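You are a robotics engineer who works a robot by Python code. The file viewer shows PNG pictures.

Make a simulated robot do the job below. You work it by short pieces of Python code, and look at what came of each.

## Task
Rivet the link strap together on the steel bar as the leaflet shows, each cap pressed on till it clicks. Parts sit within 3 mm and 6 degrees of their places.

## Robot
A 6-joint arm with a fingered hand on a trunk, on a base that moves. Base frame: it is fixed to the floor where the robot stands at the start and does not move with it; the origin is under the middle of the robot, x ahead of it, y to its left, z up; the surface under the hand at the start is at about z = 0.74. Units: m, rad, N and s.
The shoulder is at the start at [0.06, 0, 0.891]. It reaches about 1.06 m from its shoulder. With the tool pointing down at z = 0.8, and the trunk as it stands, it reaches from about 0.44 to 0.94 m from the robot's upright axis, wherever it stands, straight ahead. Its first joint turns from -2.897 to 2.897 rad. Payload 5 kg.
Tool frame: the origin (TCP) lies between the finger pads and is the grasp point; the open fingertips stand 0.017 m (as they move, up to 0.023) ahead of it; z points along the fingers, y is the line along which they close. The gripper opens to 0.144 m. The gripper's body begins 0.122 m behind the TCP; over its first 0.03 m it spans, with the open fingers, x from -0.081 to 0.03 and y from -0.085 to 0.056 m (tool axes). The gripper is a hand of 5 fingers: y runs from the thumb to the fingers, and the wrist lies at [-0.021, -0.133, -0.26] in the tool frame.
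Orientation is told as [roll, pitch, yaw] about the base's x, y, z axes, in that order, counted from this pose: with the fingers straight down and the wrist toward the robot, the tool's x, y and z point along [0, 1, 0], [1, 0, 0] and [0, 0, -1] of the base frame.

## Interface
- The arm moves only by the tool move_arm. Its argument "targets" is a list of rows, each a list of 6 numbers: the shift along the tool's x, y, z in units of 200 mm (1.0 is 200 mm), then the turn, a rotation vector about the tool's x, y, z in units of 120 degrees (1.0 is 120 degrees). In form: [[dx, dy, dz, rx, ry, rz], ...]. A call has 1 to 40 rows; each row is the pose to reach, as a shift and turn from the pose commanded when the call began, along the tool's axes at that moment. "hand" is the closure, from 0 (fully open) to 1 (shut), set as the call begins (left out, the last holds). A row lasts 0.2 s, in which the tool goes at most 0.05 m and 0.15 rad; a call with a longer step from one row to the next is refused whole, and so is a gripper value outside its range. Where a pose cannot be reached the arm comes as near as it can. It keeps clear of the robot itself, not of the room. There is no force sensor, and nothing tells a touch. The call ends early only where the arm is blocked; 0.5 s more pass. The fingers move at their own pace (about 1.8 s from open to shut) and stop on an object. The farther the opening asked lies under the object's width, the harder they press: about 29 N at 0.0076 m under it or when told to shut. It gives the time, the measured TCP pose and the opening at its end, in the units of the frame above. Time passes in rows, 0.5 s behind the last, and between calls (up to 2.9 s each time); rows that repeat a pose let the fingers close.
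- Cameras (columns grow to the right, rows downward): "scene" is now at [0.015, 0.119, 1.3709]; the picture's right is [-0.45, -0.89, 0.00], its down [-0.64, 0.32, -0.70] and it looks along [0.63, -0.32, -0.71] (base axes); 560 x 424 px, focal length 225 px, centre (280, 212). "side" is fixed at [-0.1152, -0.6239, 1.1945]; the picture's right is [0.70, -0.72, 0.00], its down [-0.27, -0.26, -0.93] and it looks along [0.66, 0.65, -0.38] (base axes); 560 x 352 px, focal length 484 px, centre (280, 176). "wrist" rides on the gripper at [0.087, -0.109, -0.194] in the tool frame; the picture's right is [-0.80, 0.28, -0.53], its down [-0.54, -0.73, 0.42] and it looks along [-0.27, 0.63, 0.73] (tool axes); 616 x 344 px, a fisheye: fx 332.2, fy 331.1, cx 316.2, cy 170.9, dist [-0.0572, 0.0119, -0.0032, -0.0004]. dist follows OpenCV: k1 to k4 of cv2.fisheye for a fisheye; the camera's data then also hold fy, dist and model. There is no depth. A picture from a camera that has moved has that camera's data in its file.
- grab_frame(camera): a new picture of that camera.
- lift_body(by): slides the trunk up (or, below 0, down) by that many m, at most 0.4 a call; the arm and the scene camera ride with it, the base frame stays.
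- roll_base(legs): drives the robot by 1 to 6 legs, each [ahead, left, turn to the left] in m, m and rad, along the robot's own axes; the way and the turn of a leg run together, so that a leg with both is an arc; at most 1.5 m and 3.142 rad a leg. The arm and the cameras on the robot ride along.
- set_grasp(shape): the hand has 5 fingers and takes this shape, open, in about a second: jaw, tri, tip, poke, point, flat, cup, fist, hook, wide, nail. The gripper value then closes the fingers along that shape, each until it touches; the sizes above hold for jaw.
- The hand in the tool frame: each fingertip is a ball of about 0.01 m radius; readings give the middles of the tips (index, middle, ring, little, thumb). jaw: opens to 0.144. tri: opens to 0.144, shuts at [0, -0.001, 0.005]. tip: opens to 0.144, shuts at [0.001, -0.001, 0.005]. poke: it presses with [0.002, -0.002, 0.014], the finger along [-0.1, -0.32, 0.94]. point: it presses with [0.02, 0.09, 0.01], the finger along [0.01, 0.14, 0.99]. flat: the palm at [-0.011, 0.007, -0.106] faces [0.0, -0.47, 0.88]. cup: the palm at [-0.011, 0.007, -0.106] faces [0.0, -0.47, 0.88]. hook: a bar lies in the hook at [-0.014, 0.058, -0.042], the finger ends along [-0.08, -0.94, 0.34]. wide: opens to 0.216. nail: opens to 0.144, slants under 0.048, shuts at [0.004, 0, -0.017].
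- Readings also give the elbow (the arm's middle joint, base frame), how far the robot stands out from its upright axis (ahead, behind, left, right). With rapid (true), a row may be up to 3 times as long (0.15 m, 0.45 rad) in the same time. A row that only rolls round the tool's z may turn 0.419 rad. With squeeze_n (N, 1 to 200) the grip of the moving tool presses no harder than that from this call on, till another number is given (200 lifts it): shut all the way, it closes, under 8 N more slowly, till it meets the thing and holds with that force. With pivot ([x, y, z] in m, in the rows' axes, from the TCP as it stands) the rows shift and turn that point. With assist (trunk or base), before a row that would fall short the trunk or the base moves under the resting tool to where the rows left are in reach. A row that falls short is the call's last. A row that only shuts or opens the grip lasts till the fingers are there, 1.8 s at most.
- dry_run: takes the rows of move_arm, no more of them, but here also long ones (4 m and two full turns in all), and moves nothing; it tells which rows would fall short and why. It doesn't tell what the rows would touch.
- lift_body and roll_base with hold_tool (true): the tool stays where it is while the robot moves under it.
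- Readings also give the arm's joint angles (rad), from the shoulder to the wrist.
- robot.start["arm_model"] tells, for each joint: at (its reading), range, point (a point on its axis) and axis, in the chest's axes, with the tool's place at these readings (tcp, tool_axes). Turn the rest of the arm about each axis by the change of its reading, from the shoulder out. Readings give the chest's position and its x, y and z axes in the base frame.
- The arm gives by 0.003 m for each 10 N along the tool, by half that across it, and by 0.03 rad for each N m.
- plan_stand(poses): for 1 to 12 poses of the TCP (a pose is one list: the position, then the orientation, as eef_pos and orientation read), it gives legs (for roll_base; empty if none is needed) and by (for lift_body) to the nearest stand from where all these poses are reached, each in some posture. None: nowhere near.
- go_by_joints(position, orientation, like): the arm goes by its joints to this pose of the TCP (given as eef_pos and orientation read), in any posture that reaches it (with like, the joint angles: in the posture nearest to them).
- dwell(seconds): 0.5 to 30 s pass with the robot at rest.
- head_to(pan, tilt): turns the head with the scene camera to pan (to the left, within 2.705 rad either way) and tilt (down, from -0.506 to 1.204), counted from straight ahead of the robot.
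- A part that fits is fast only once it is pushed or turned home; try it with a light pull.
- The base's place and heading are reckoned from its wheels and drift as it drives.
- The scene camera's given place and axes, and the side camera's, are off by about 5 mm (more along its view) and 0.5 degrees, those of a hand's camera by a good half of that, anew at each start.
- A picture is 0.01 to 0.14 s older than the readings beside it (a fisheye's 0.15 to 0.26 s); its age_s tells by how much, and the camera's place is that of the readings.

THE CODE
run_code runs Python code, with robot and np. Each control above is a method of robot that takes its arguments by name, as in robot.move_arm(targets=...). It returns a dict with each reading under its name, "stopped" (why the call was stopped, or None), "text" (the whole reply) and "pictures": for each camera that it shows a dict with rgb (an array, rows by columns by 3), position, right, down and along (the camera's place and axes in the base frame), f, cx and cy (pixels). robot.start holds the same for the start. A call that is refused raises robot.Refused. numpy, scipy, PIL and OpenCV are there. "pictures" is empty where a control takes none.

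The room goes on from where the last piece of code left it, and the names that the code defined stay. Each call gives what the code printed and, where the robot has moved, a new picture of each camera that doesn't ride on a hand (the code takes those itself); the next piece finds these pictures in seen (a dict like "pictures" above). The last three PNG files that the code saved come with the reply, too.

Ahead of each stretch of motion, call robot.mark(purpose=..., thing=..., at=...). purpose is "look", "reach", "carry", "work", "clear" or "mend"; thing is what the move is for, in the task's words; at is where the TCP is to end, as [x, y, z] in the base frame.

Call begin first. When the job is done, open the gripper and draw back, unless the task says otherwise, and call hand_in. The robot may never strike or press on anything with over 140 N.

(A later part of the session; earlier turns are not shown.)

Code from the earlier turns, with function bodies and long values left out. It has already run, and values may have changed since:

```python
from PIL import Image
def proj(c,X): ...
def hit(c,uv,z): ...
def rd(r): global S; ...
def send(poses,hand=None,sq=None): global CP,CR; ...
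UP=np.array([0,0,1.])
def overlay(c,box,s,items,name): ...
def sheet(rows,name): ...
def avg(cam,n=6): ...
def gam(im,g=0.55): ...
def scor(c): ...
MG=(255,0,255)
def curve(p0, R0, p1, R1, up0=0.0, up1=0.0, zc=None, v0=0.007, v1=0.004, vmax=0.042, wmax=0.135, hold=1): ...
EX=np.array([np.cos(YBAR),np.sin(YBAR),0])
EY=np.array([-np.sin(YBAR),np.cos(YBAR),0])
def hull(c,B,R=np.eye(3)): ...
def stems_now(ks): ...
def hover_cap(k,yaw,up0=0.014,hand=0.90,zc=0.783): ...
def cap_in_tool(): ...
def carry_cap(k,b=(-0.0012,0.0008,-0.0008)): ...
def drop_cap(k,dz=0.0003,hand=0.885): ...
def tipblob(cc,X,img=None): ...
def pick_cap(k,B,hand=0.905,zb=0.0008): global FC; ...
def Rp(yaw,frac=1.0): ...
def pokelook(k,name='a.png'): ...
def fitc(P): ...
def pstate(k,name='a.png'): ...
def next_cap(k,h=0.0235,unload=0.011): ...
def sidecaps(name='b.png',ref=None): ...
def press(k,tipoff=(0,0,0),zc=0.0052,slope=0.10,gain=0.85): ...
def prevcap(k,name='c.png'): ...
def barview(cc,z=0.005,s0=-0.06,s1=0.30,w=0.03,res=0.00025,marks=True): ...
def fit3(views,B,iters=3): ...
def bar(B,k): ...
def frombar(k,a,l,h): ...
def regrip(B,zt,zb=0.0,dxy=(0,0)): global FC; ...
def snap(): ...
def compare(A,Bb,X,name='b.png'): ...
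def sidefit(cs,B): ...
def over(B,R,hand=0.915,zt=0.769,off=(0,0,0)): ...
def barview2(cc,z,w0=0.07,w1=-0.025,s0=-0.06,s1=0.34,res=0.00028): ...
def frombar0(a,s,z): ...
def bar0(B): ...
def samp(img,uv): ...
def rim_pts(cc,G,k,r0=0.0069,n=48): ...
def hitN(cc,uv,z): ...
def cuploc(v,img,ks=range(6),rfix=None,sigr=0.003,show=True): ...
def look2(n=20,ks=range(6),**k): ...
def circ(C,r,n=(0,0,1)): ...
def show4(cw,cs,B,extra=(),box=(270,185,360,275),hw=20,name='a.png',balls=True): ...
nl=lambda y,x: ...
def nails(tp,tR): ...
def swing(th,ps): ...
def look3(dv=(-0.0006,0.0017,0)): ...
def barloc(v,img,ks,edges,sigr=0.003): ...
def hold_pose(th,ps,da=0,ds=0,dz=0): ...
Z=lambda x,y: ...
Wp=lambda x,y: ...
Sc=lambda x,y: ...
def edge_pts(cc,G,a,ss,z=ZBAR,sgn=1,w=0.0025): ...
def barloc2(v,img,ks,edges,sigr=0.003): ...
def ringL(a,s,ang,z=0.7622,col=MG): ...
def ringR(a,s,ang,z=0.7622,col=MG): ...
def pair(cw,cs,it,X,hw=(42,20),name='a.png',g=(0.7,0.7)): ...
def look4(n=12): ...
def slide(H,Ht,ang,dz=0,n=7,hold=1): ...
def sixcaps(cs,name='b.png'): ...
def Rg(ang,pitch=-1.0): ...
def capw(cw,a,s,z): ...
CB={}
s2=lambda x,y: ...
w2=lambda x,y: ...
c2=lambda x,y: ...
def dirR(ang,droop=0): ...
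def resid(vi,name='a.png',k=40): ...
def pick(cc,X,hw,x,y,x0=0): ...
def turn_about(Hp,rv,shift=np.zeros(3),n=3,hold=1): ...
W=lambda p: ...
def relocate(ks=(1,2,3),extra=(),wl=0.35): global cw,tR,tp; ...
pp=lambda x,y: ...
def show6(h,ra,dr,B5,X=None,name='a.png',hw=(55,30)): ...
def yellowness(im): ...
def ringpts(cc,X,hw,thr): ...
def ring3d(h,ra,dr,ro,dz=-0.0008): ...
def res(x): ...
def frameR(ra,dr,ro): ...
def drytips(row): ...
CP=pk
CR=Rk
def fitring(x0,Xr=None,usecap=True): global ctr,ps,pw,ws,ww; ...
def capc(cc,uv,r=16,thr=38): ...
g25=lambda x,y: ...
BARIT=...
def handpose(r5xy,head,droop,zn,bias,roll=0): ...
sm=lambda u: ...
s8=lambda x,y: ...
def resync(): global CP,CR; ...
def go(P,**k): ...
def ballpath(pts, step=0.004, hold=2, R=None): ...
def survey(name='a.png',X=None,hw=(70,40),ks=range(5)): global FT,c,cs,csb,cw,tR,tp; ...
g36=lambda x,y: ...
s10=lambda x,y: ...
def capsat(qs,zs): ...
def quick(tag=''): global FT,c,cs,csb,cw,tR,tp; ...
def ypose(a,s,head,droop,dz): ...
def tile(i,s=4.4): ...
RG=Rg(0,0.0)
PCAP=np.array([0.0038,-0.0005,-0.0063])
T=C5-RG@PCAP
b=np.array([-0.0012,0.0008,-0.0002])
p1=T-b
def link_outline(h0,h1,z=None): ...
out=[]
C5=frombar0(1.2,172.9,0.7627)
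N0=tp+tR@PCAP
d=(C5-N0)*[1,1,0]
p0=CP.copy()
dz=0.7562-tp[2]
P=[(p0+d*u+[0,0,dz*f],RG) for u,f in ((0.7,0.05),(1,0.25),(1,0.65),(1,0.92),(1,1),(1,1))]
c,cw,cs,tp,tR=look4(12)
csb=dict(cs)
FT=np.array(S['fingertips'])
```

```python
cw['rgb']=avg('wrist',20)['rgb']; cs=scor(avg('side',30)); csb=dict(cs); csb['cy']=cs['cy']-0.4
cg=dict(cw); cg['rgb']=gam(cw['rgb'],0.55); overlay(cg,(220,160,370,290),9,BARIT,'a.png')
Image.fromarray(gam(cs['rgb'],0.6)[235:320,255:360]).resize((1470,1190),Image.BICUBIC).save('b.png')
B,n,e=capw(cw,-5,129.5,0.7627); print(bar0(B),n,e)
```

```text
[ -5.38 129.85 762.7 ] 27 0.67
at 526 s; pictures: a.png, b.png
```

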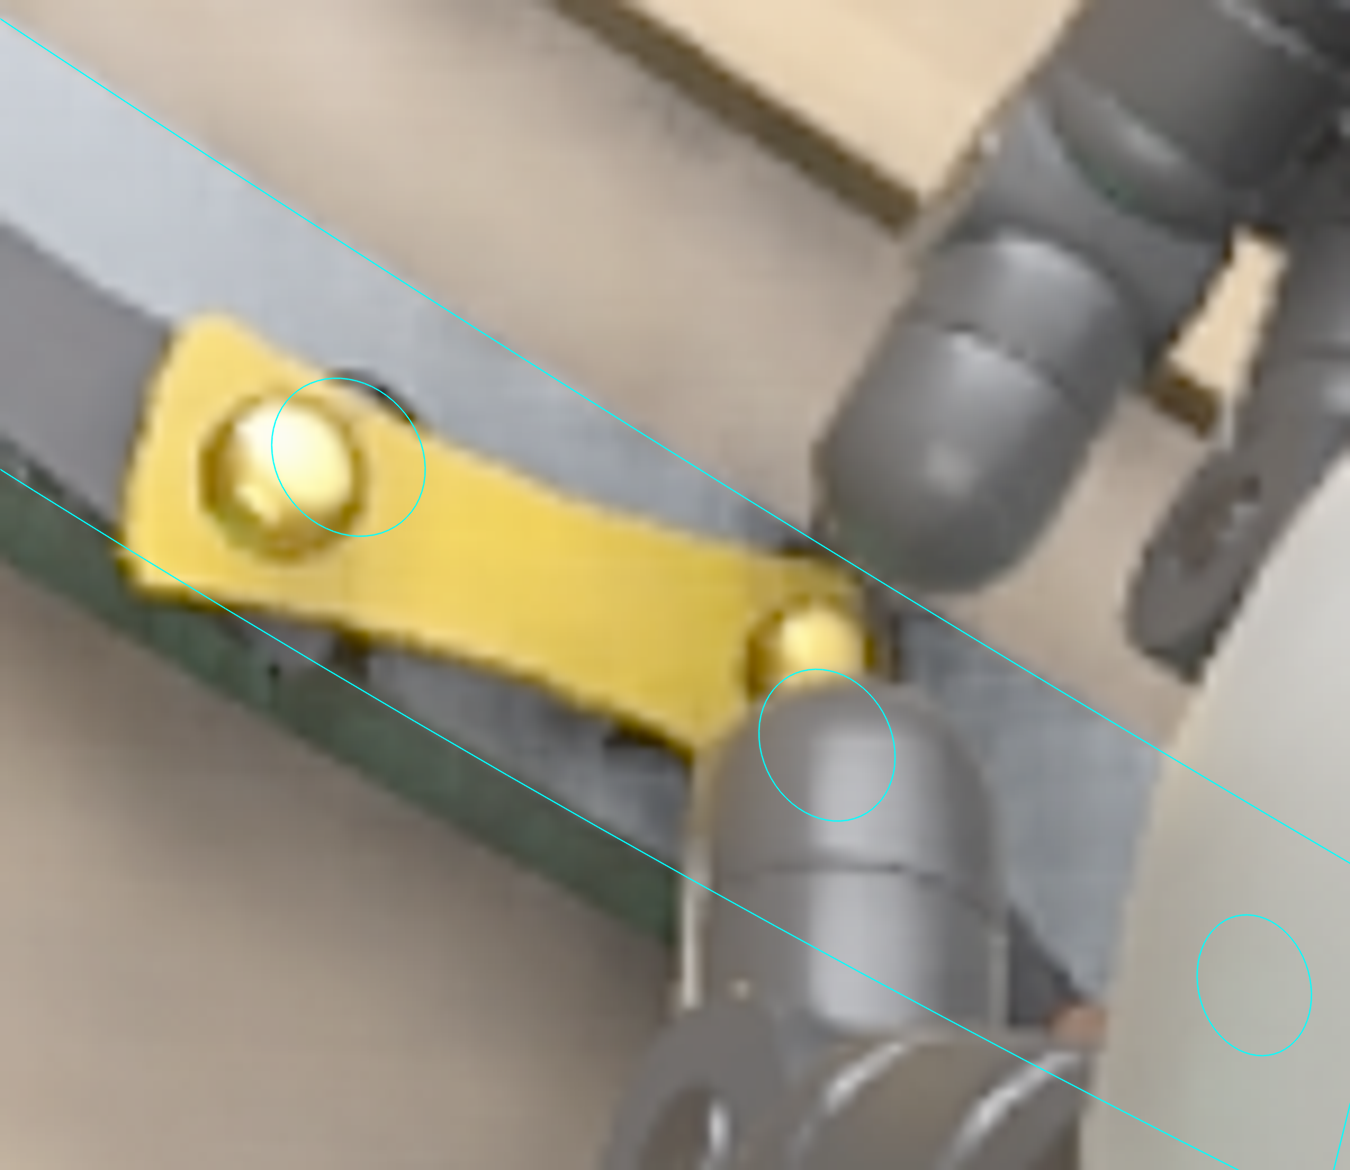

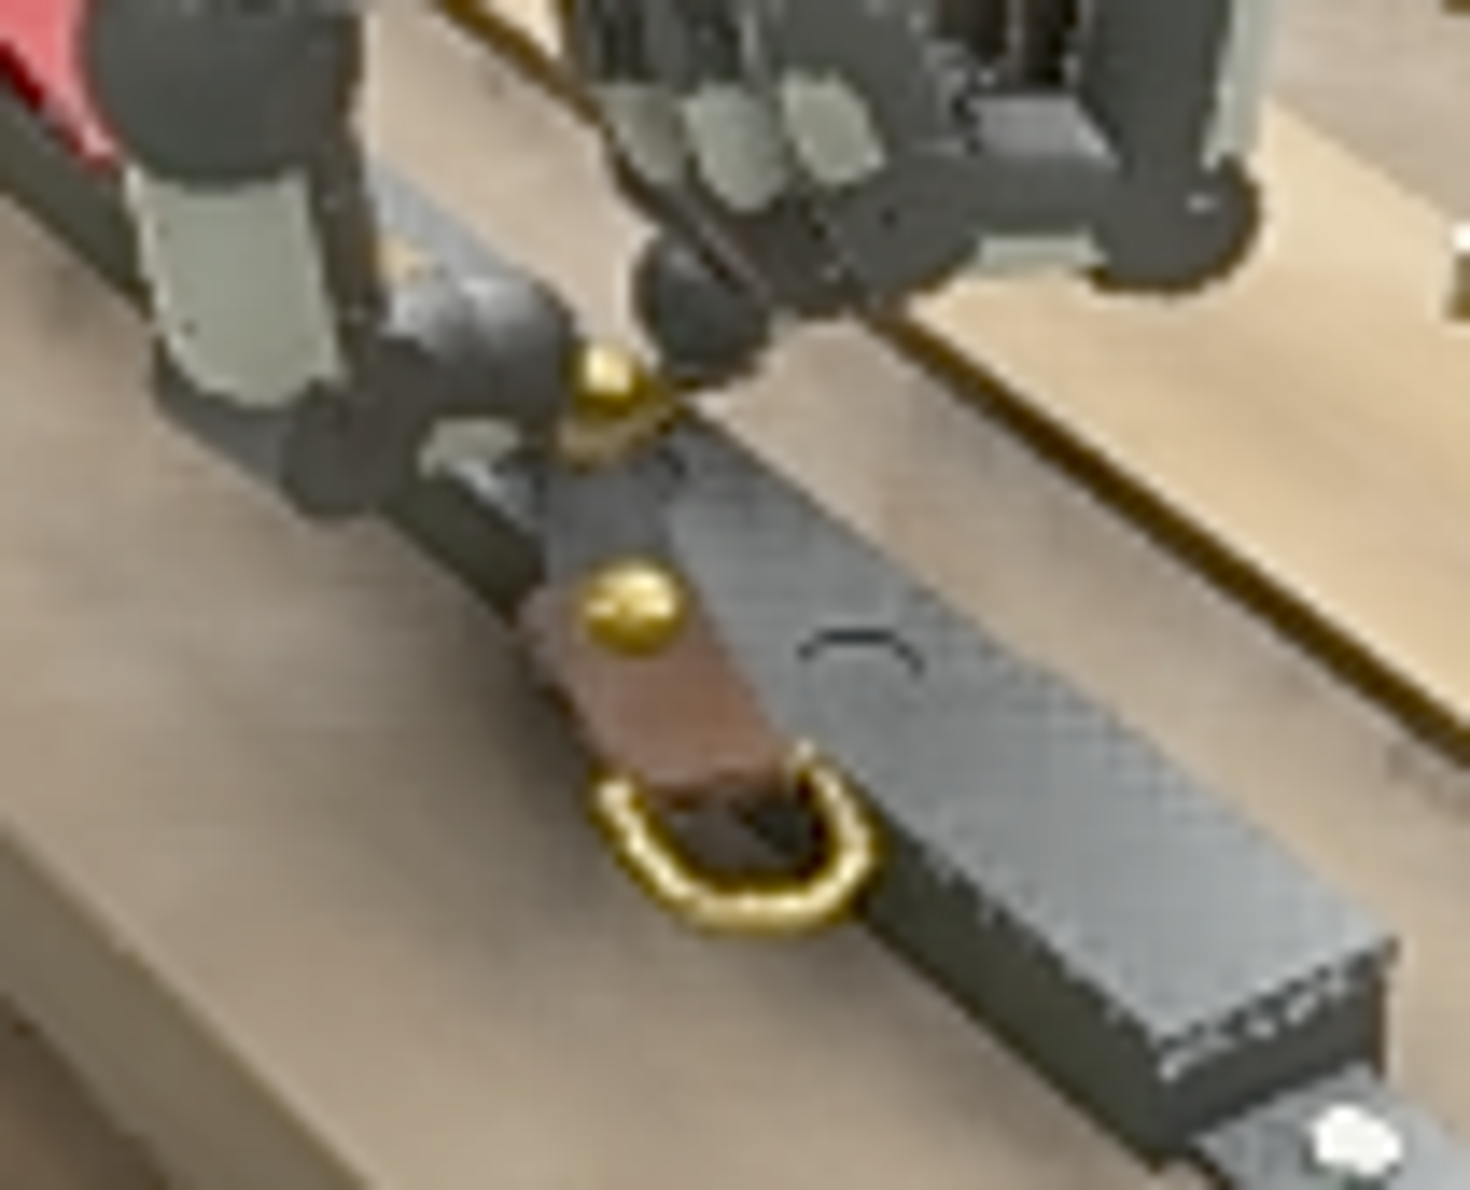

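```python
import inspect
survey()
print(bar0(tp), [bar0(x) for x in CB] if isinstance(CB,list) else {k:bar0(v) for k,v in CB.items()})
Image.fromarray(gam(cw['rgb'],0.7)).resize((1540,860),Image.BICUBIC).save('c.png')
```

```text
view 217 n 157 + 0 dv [ 0.64 -0.21 -0.31 -1.52 -0.36 -0.35] med px 0.11 
tool [ 396.59 -169.91  755.99] bias [-0.57  0.74  0.16] rot err mrad [ 2.1  6.4 -1.2]
[ 0.0055  0.0161 -0.0163] ball [ 18.01 172.53 772.18]
[  1.8  178.   755.99] {0: array([ -3.79,  -2.73, 762.7 ]), 1: array([ -5.29,  41.3 , 762.7 ]), 2: array([ -7.18,  84.97, 762.7 ]), 3: array([ -4.98, 129.44, 762.7 ]), 4: array([  5.55, 173.71, 762.7 ]), 5: array([-34.88, 209.51, 760.34])}
at 526 s; pictures: a.png, b.png, c.png
```

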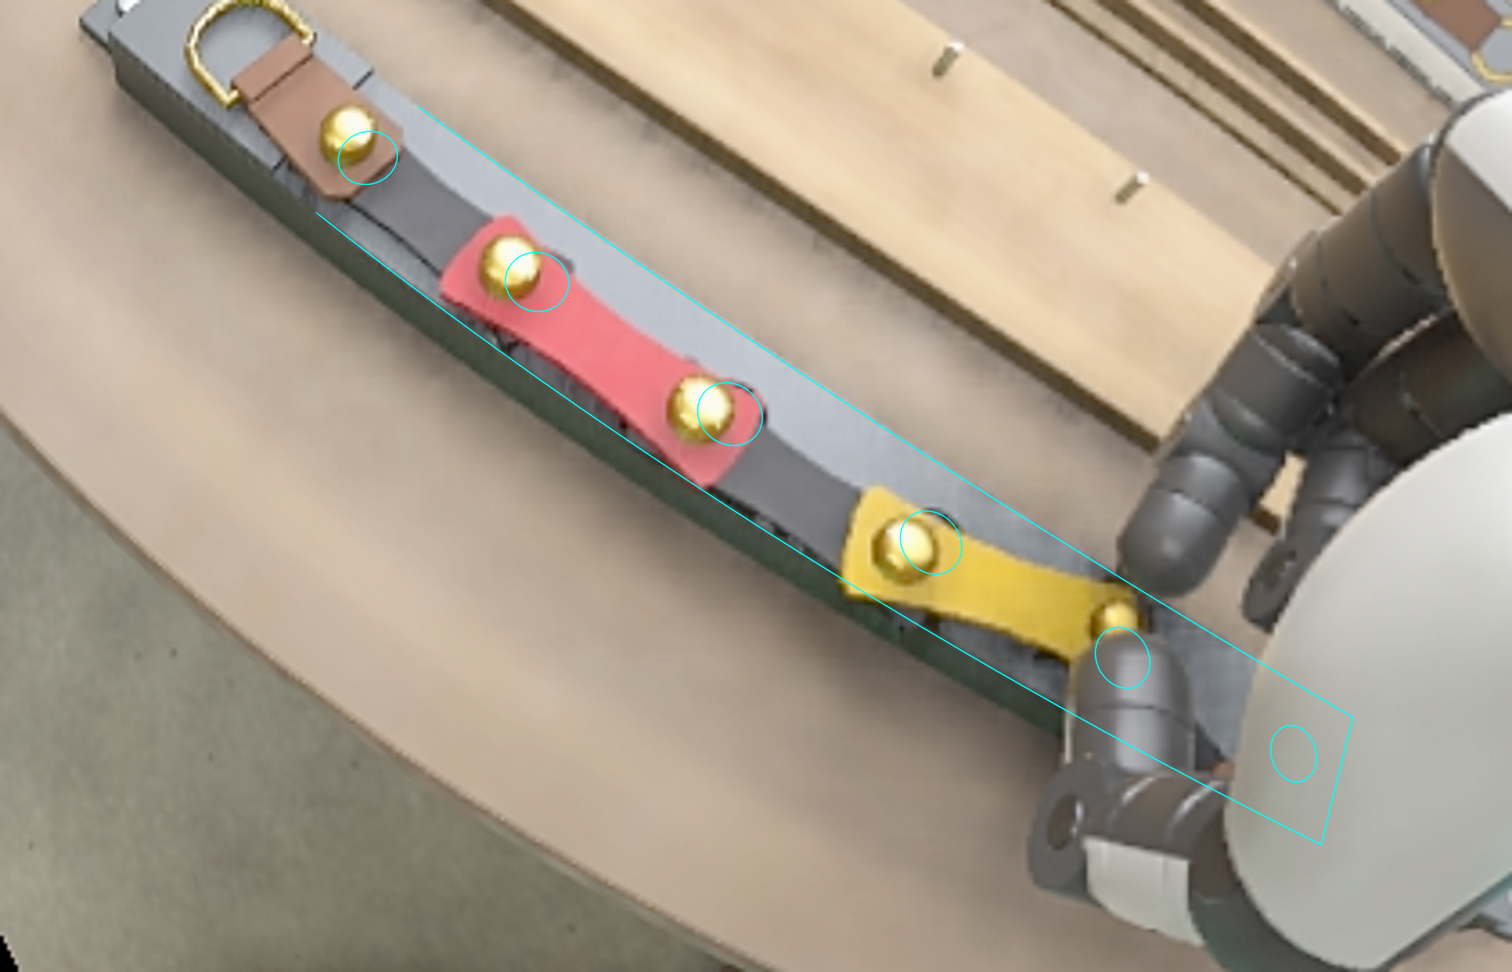

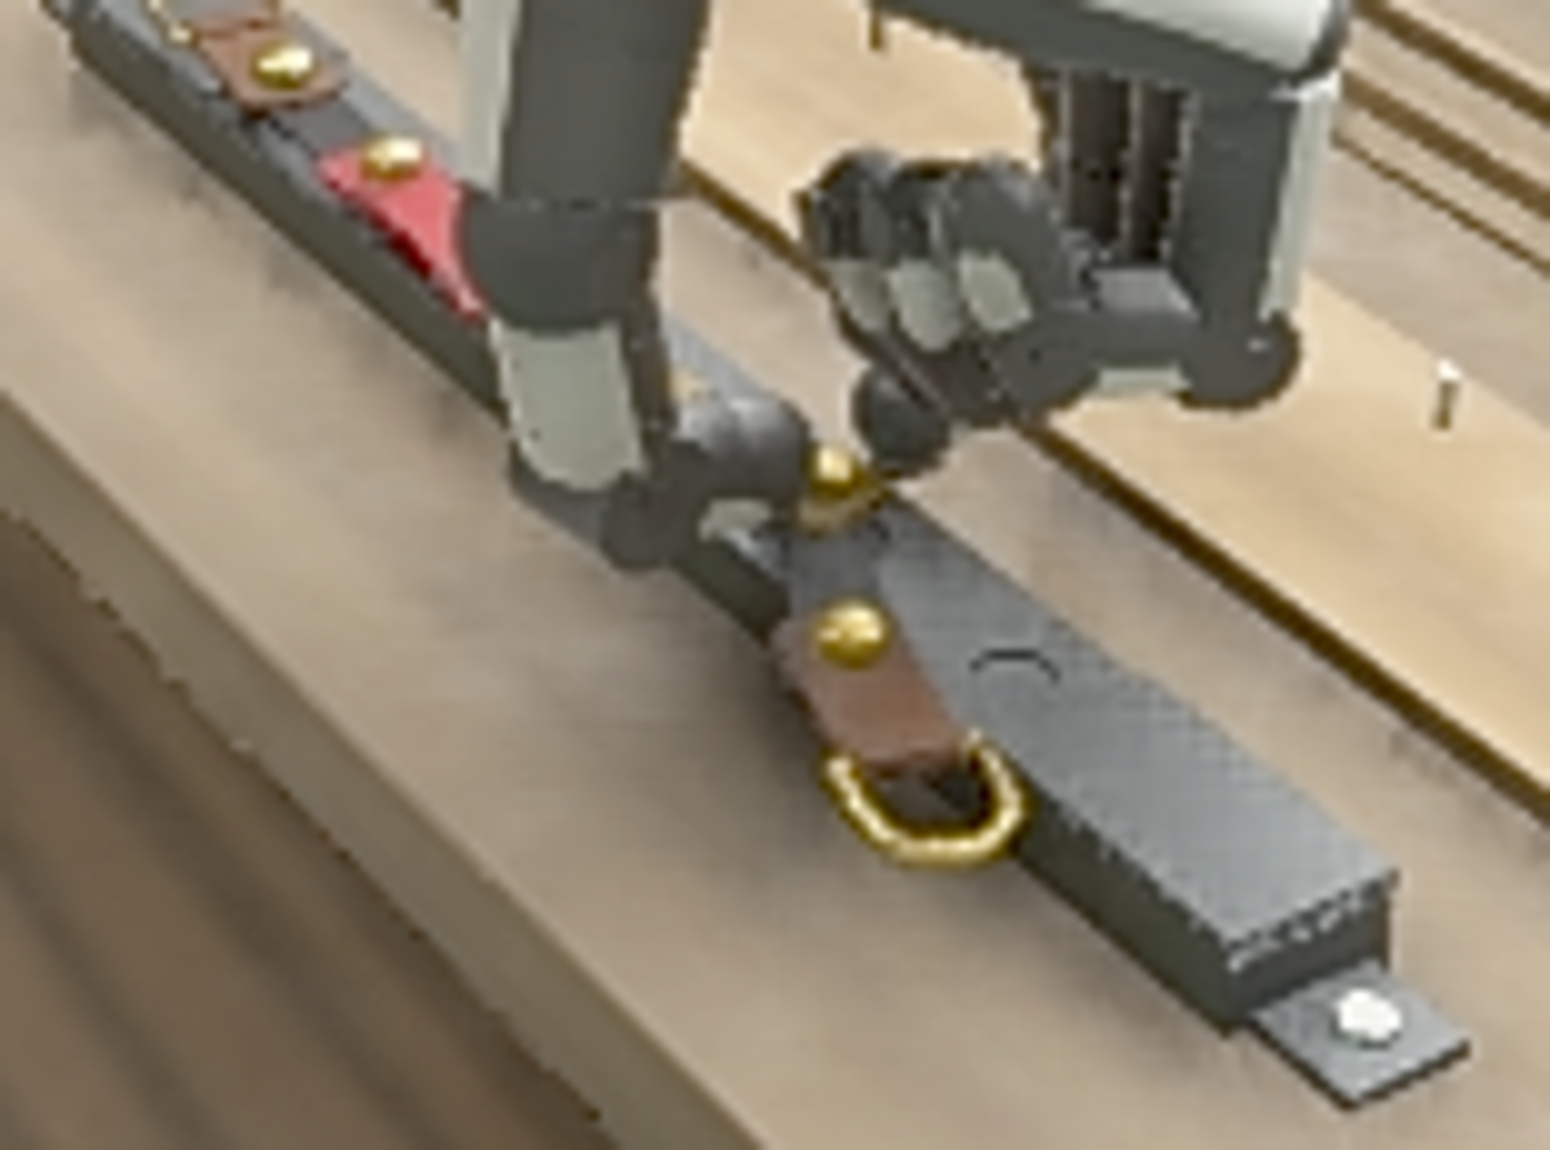

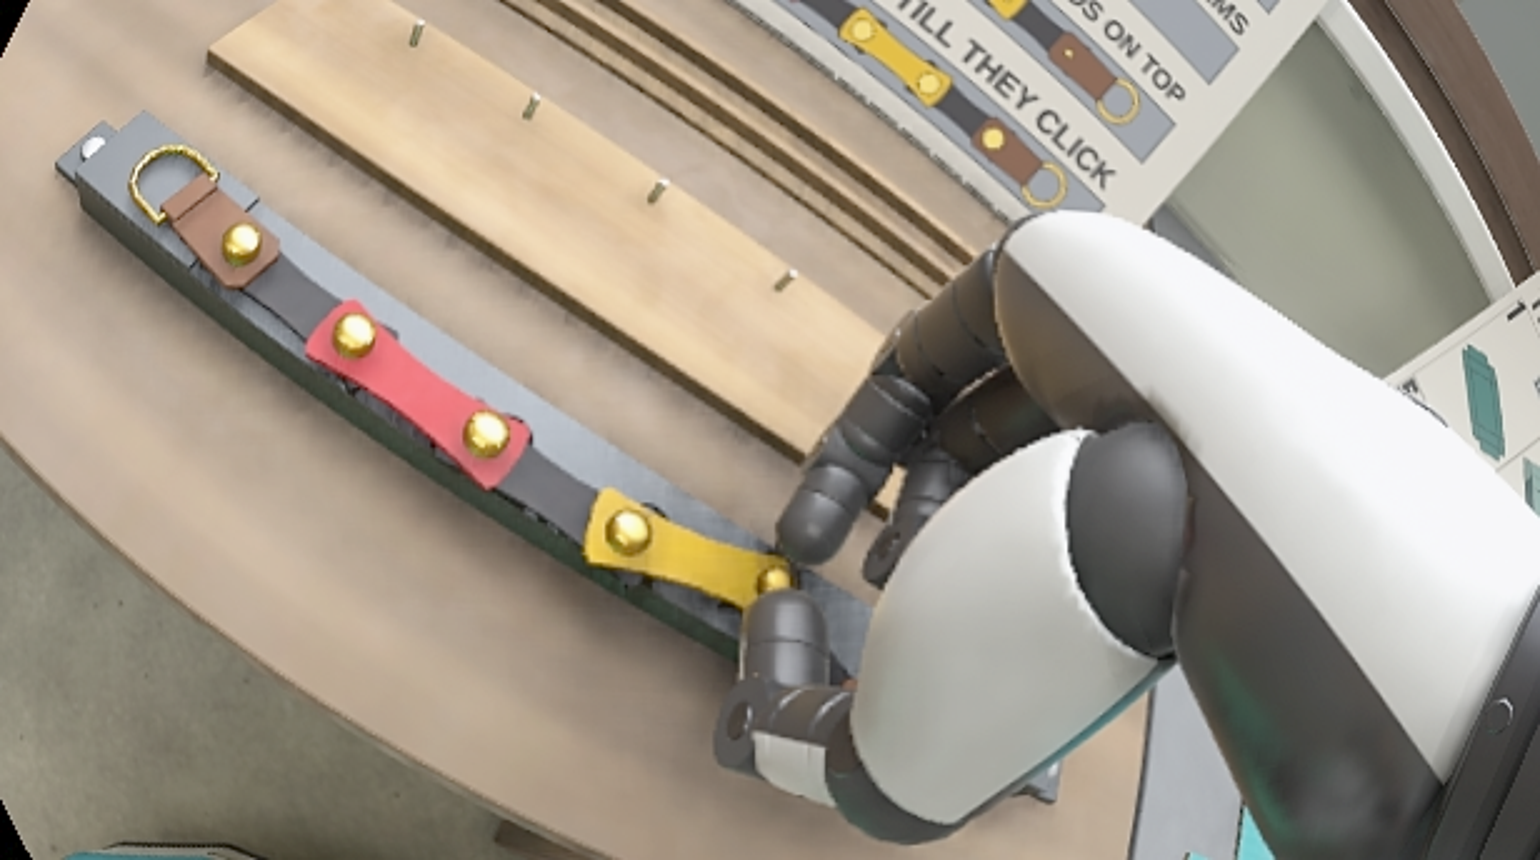

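```python
robot.mark(purpose='mend',thing='link strap (by cap 5)',at=[float(x) for x in CP])
r=send([(CP,CR)],hand=1.0,sq=5)
print(r['width'],r['fingertips'][0],r['fingertips'][4])
quick()
```

```text
t 527.6 cmd [ 0.3972 -0.1707  0.7558] meas-cmd mm [0.3 1.  1.3] ori [0.0, 0.005, -0.229] cmd [ 0.     0.    -0.228] w 0.0046  
0.0046 [0.0048, 0.0124, -0.0158] [0.0033, -0.0136, -0.0183]
view 218 n 159 + 0 dv [ 0.7  -0.05 -0.52 -1.57 -0.11 -0.54] med px 0.1 
tool [ 396.5  -169.81  756.09] bias [-0.66  0.85  0.26] rot err mrad [ 2.   6.4 -1.6]
at 528 s; pictures: scene, side, a.png, b.png
```

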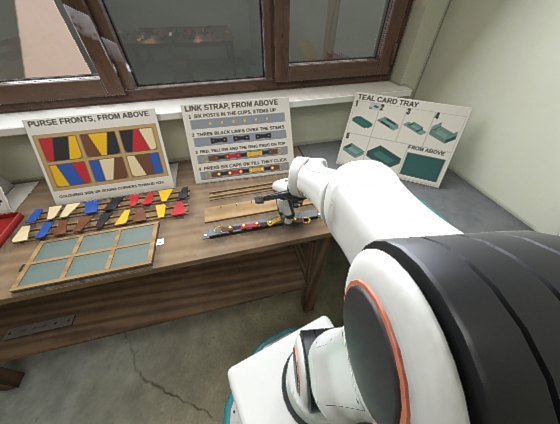

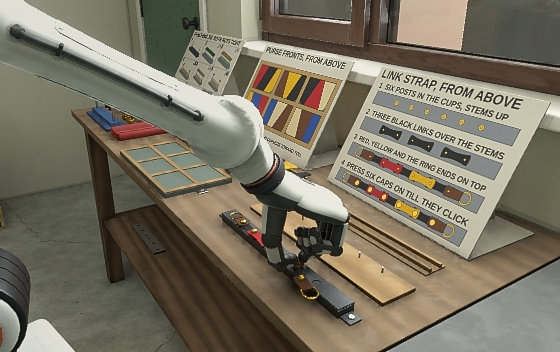

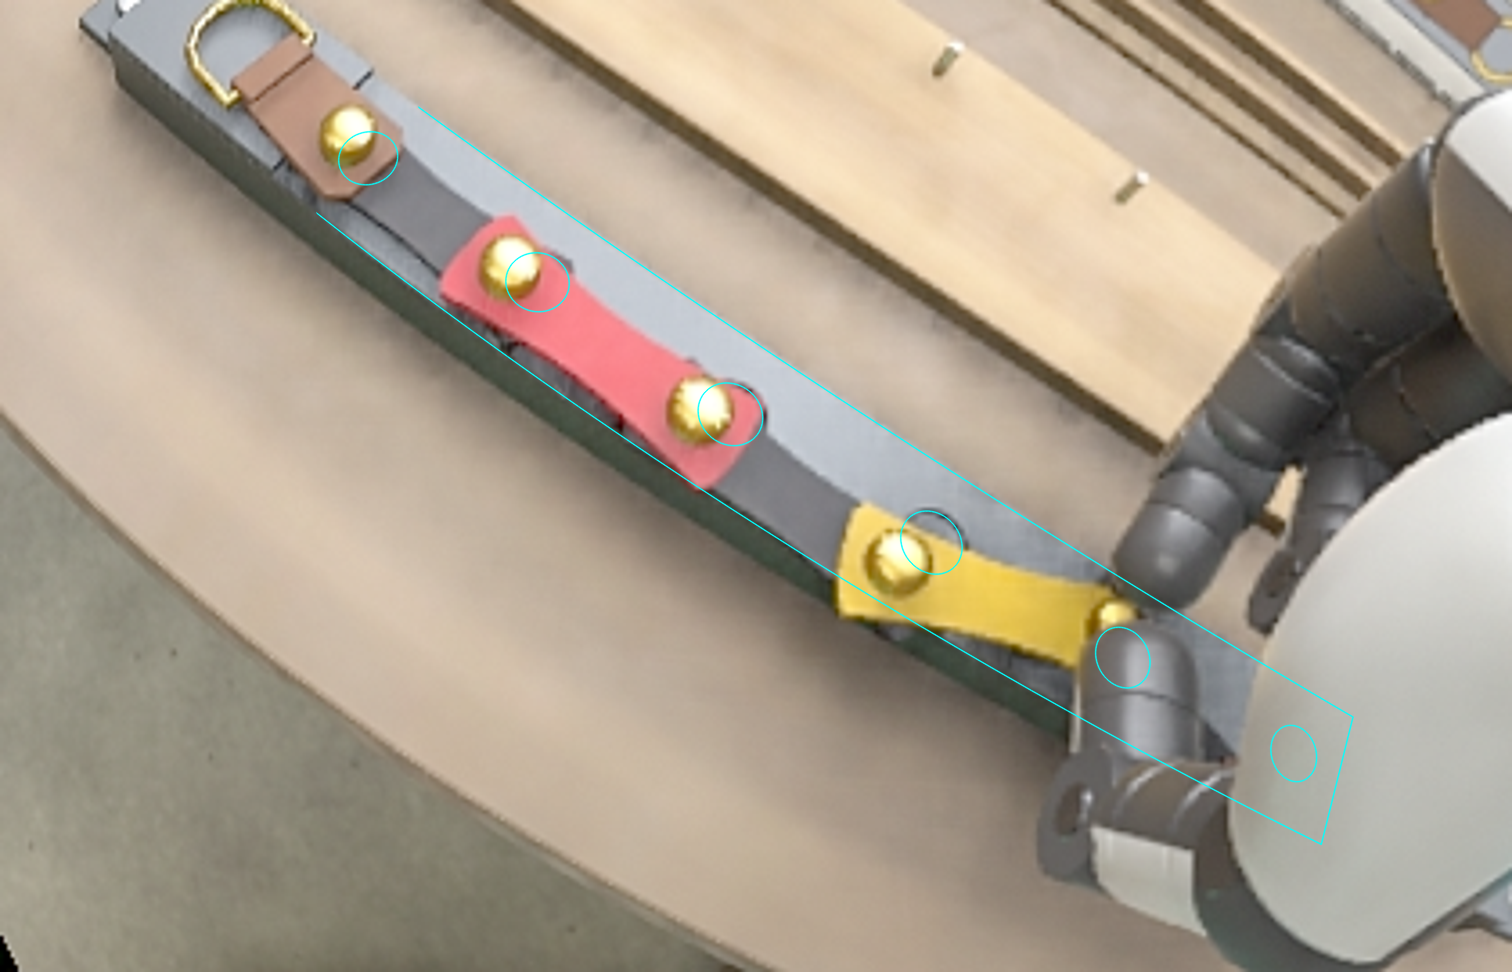

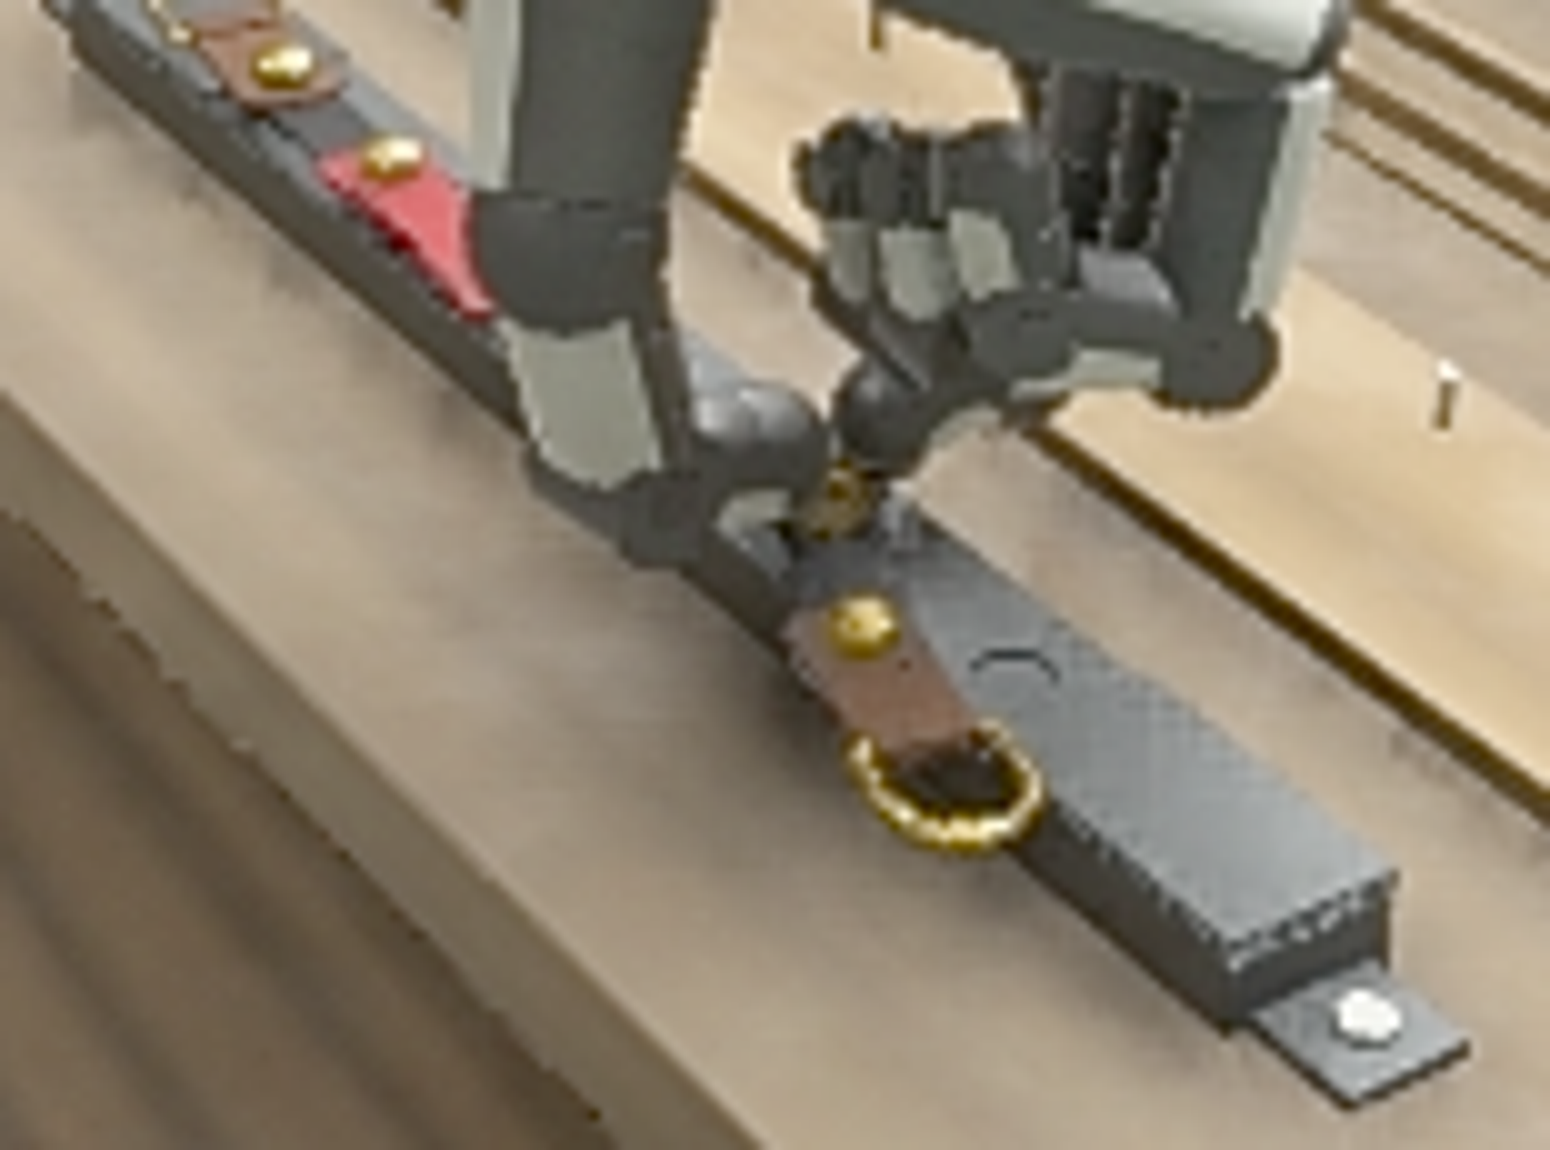

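```python
H0=tp+tR@np.array(PCAP); print(bar0(H0))
robot.mark(purpose='mend',thing='link strap (back onto the bar)',at=[float(x) for x in CP+[0,0,0.011]])
P=turn_about(H0,-EX*np.radians(4.5),shift=np.array([0,0,0.011])+0.001*EY,n=5,hold=0)
r=go(P)
quick(); print(bar0(tp+tR@np.array(PCAP)),S['width'])
```

```text
[  1.23 174.12 762.4 ]
t 529.0 cmd [ 0.3973 -0.1702  0.7671] meas-cmd mm [ 1.   1.2 -1.6] ori [-0.074, 0.003, -0.232] cmd [-0.079  0.    -0.228] w 0.0012  
view 219 n 164 + 0 dv [-1.35 -0.43 -0.13 -1.21 -1.15 -3.38] med px 0.08 
tool [ 396.99 -169.41  764.95] bias [-0.28  0.74 -2.19] rot err mrad [ 4.3  4.2 -5.1]
[  1.63 173.15 770.95] 0.0012
at 530 s; pictures: scene, side, a.png, b.png
```

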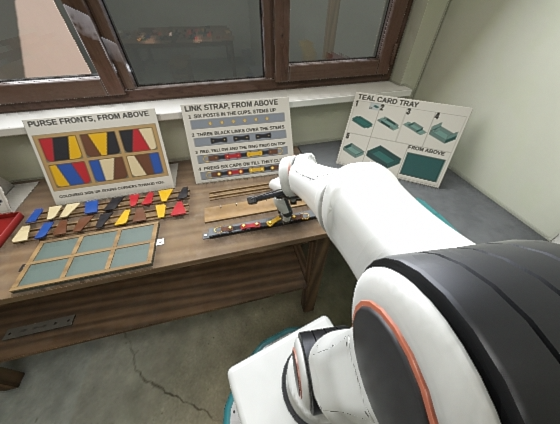

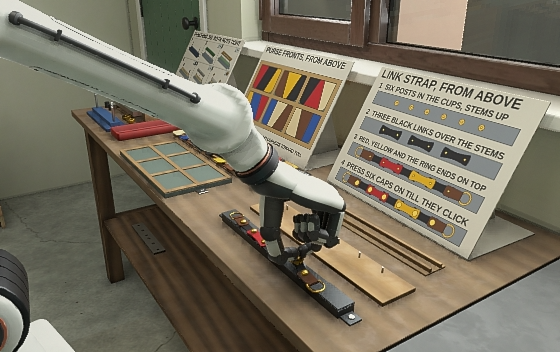

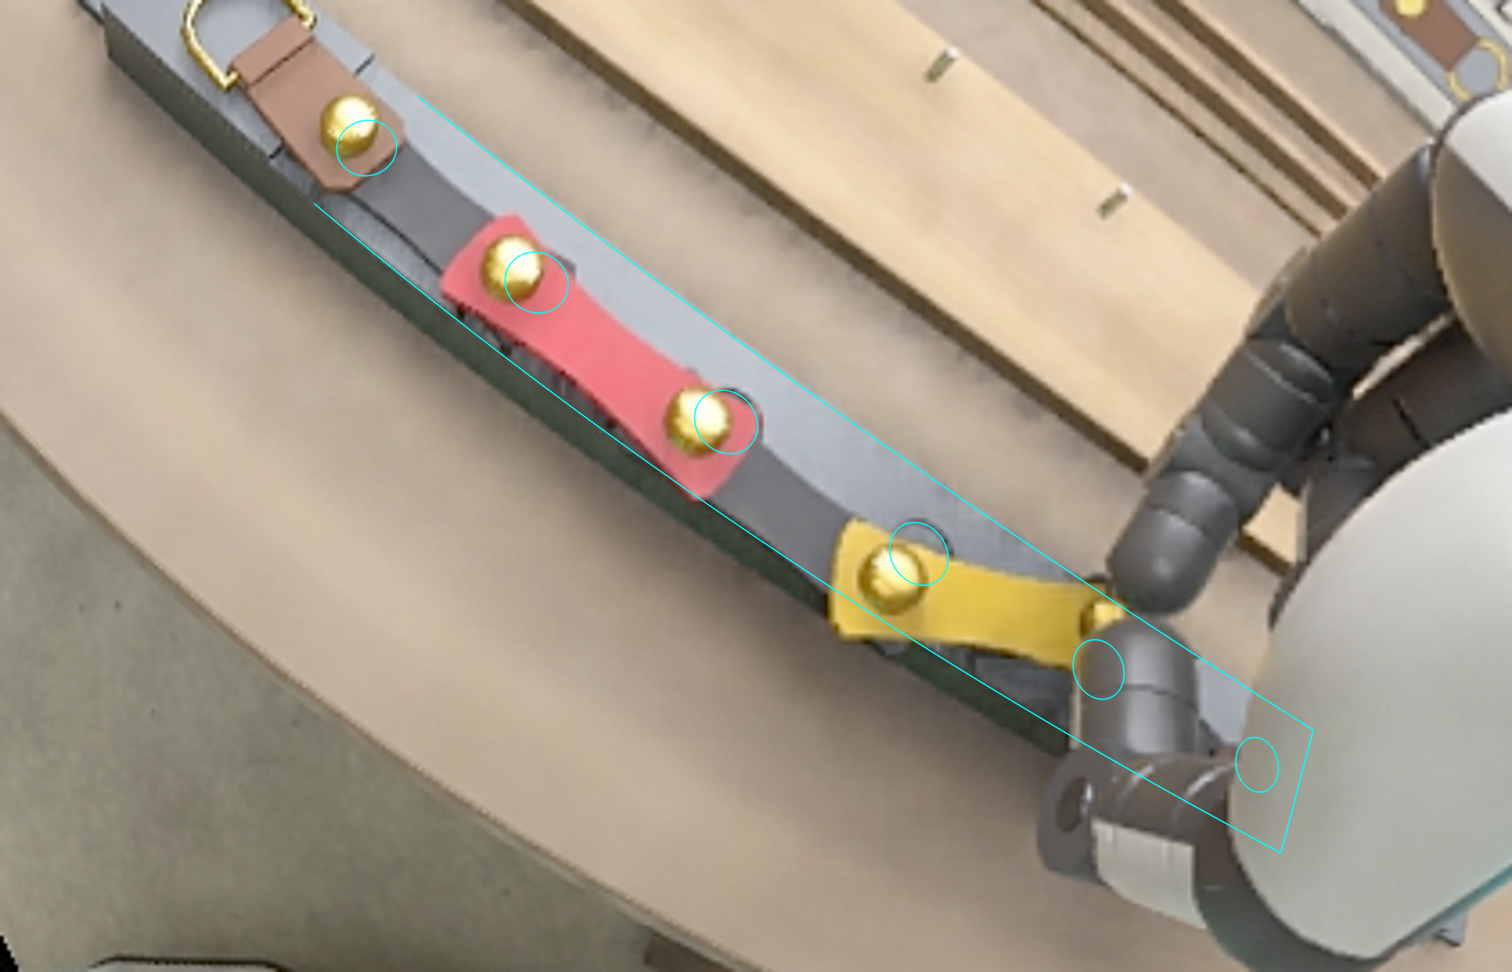

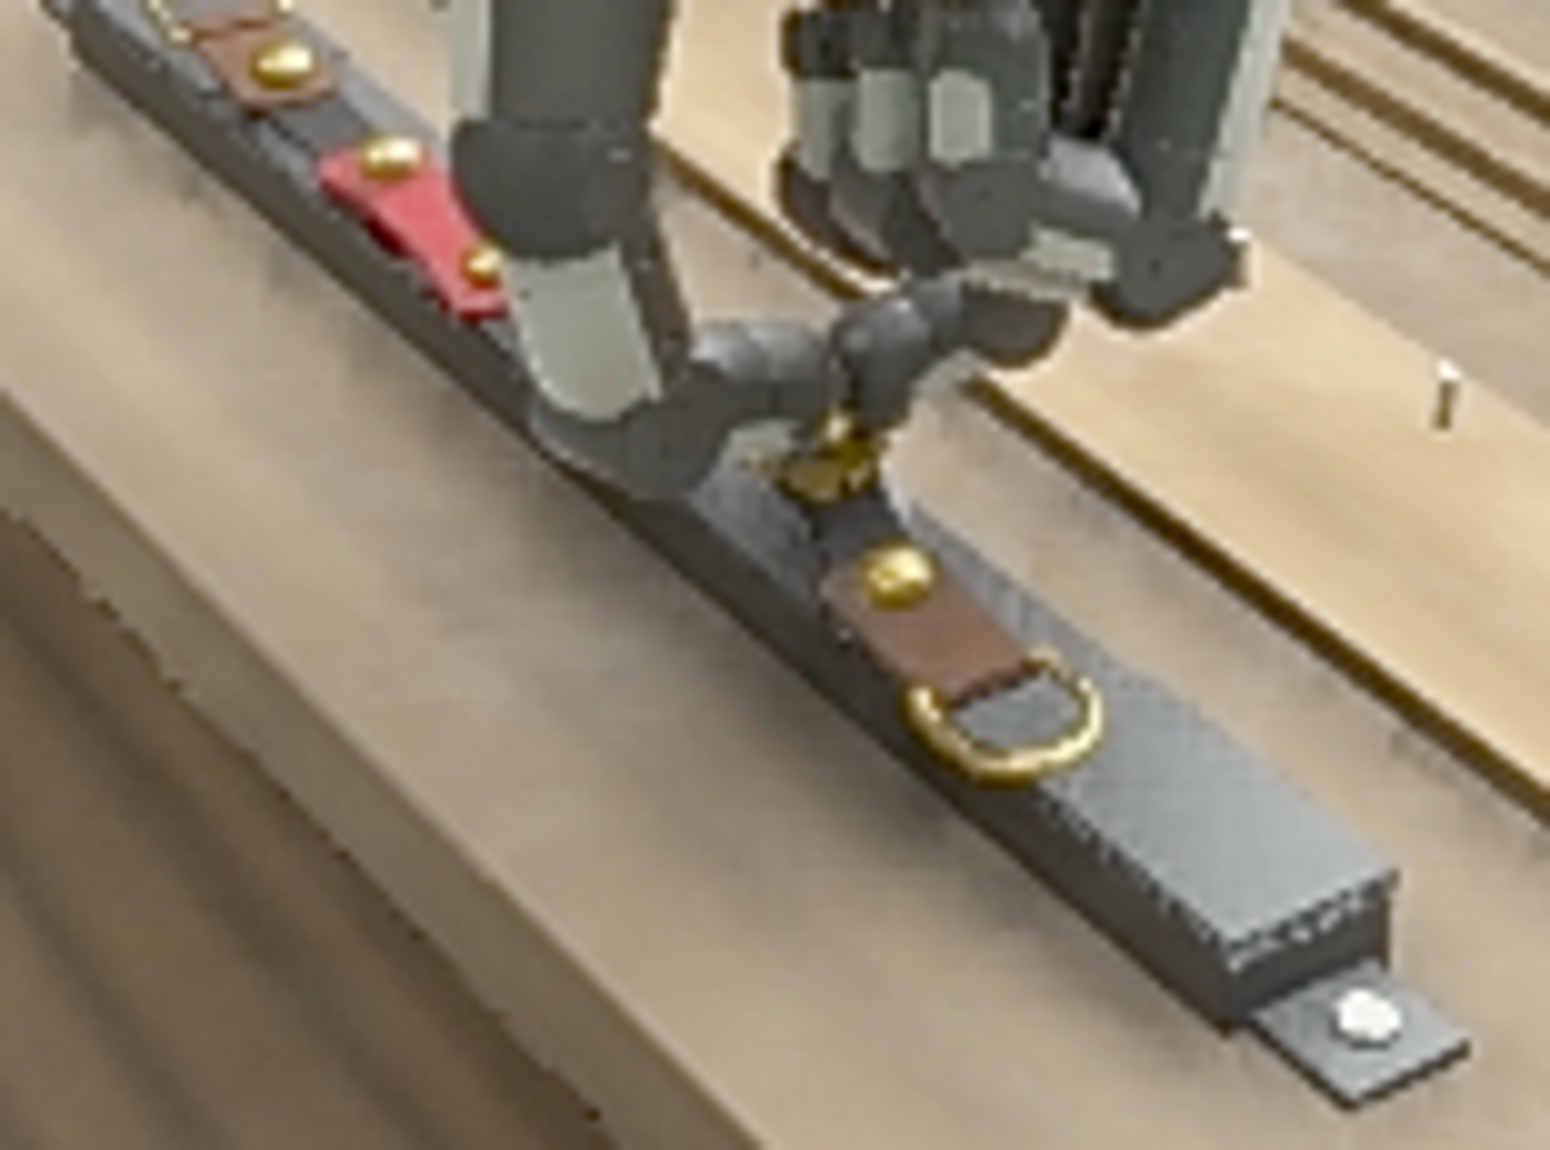

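```python
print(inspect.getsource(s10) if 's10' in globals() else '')
for z in (0.764,0.767,0.770,0.773):
    B=hit(csb,s10(898,580),z+0.0015); print('cap6',z,bar0(B), 'dist to r5',np.linalg.norm((B-(tp+tR@np.array(PCAP)))[:2]))
for z in (0.759,0.762,0.765,0.768):
    print('ringbar',z,bar0(hit(csb,s10(915,690),z)),bar0(hit(csb,s10(1050,655),z)),'tip',bar0(hit(csb,s10(1040,772),z)))
capsat([(350,125),(513,270),(698,420),(893,578)],[0.7627,0.7627,0.7635,0.766])
print(bar0(hit(cw,g36(1108,620),0.773)))
Image.fromarray(gam(seen['scene']['rgb'],0.7)[190:250,240:340]).resize((1500,900),Image.BICUBIC).save('c.png')
```

```text
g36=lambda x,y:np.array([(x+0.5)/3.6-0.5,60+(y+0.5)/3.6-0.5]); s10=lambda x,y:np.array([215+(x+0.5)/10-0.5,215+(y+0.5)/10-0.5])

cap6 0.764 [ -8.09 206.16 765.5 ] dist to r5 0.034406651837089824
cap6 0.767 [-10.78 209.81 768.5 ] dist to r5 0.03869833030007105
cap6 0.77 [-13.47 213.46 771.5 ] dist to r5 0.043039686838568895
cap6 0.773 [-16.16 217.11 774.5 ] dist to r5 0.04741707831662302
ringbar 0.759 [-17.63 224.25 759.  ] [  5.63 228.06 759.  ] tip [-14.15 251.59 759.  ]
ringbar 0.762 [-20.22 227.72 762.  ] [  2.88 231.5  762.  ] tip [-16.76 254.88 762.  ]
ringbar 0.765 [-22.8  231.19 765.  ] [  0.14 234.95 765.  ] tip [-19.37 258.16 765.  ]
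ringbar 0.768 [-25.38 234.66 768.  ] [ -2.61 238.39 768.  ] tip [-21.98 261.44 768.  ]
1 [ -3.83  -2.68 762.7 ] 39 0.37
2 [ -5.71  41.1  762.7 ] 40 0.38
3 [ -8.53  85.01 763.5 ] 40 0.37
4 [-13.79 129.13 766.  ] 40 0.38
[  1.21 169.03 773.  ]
at 530 s; pictures: c.png
```

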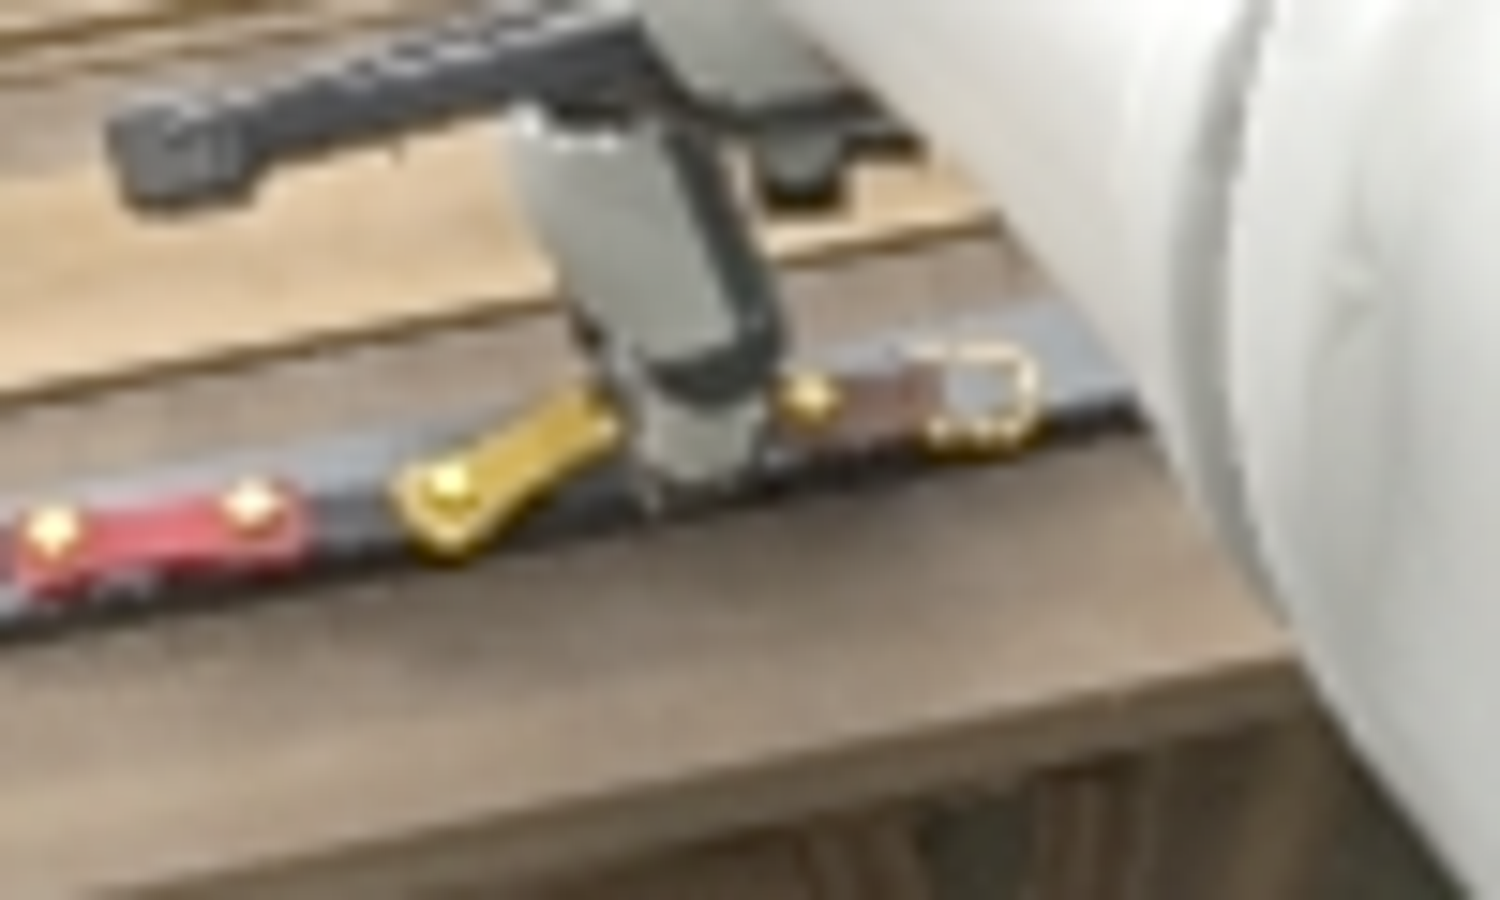

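```python
H=tp+tR@np.array(PCAP); print(bar0(H))
sh=0.0105*EX-0.0012*EY
robot.mark(purpose='mend',thing='link strap (back onto the bar)',at=[float(x) for x in CP+sh])
P=turn_about(H,np.array([0,0,np.radians(9)]),shift=sh,n=6,hold=0)
r=go(P)
quick(); print(bar0(tp+tR@np.array(PCAP)),S['width'])
Image.fromarray(gam(robot.grab_frame(camera='scene')['pictures']['scene']['rgb'],0.7)[190:250,240:340]).resize((1500,900),Image.BICUBIC).save('c.png')
```

```text
[  1.63 173.15 770.95]
t 531.4 cmd [ 0.4079 -0.1737  0.7671] meas-cmd mm [ 0.4  0.3 -0.3] ori [-0.073, 0.004, -0.077] cmd [-0.079  0.    -0.071] w 0.0012  
view 220 n 181 + 0 dv [-1.2  -0.48 -0.17 -3.63 -0.58 -0.46] med px 0.06 
tool [ 406.16 -173.33  767.31] bias [-1.75  0.4   0.17] rot err mrad [ 2.8  6.7 -6.8]
[ 10.8  175.01 773.31] 0.0012
at 531 s; pictures: scene, side, a.png, b.png, c.png
```

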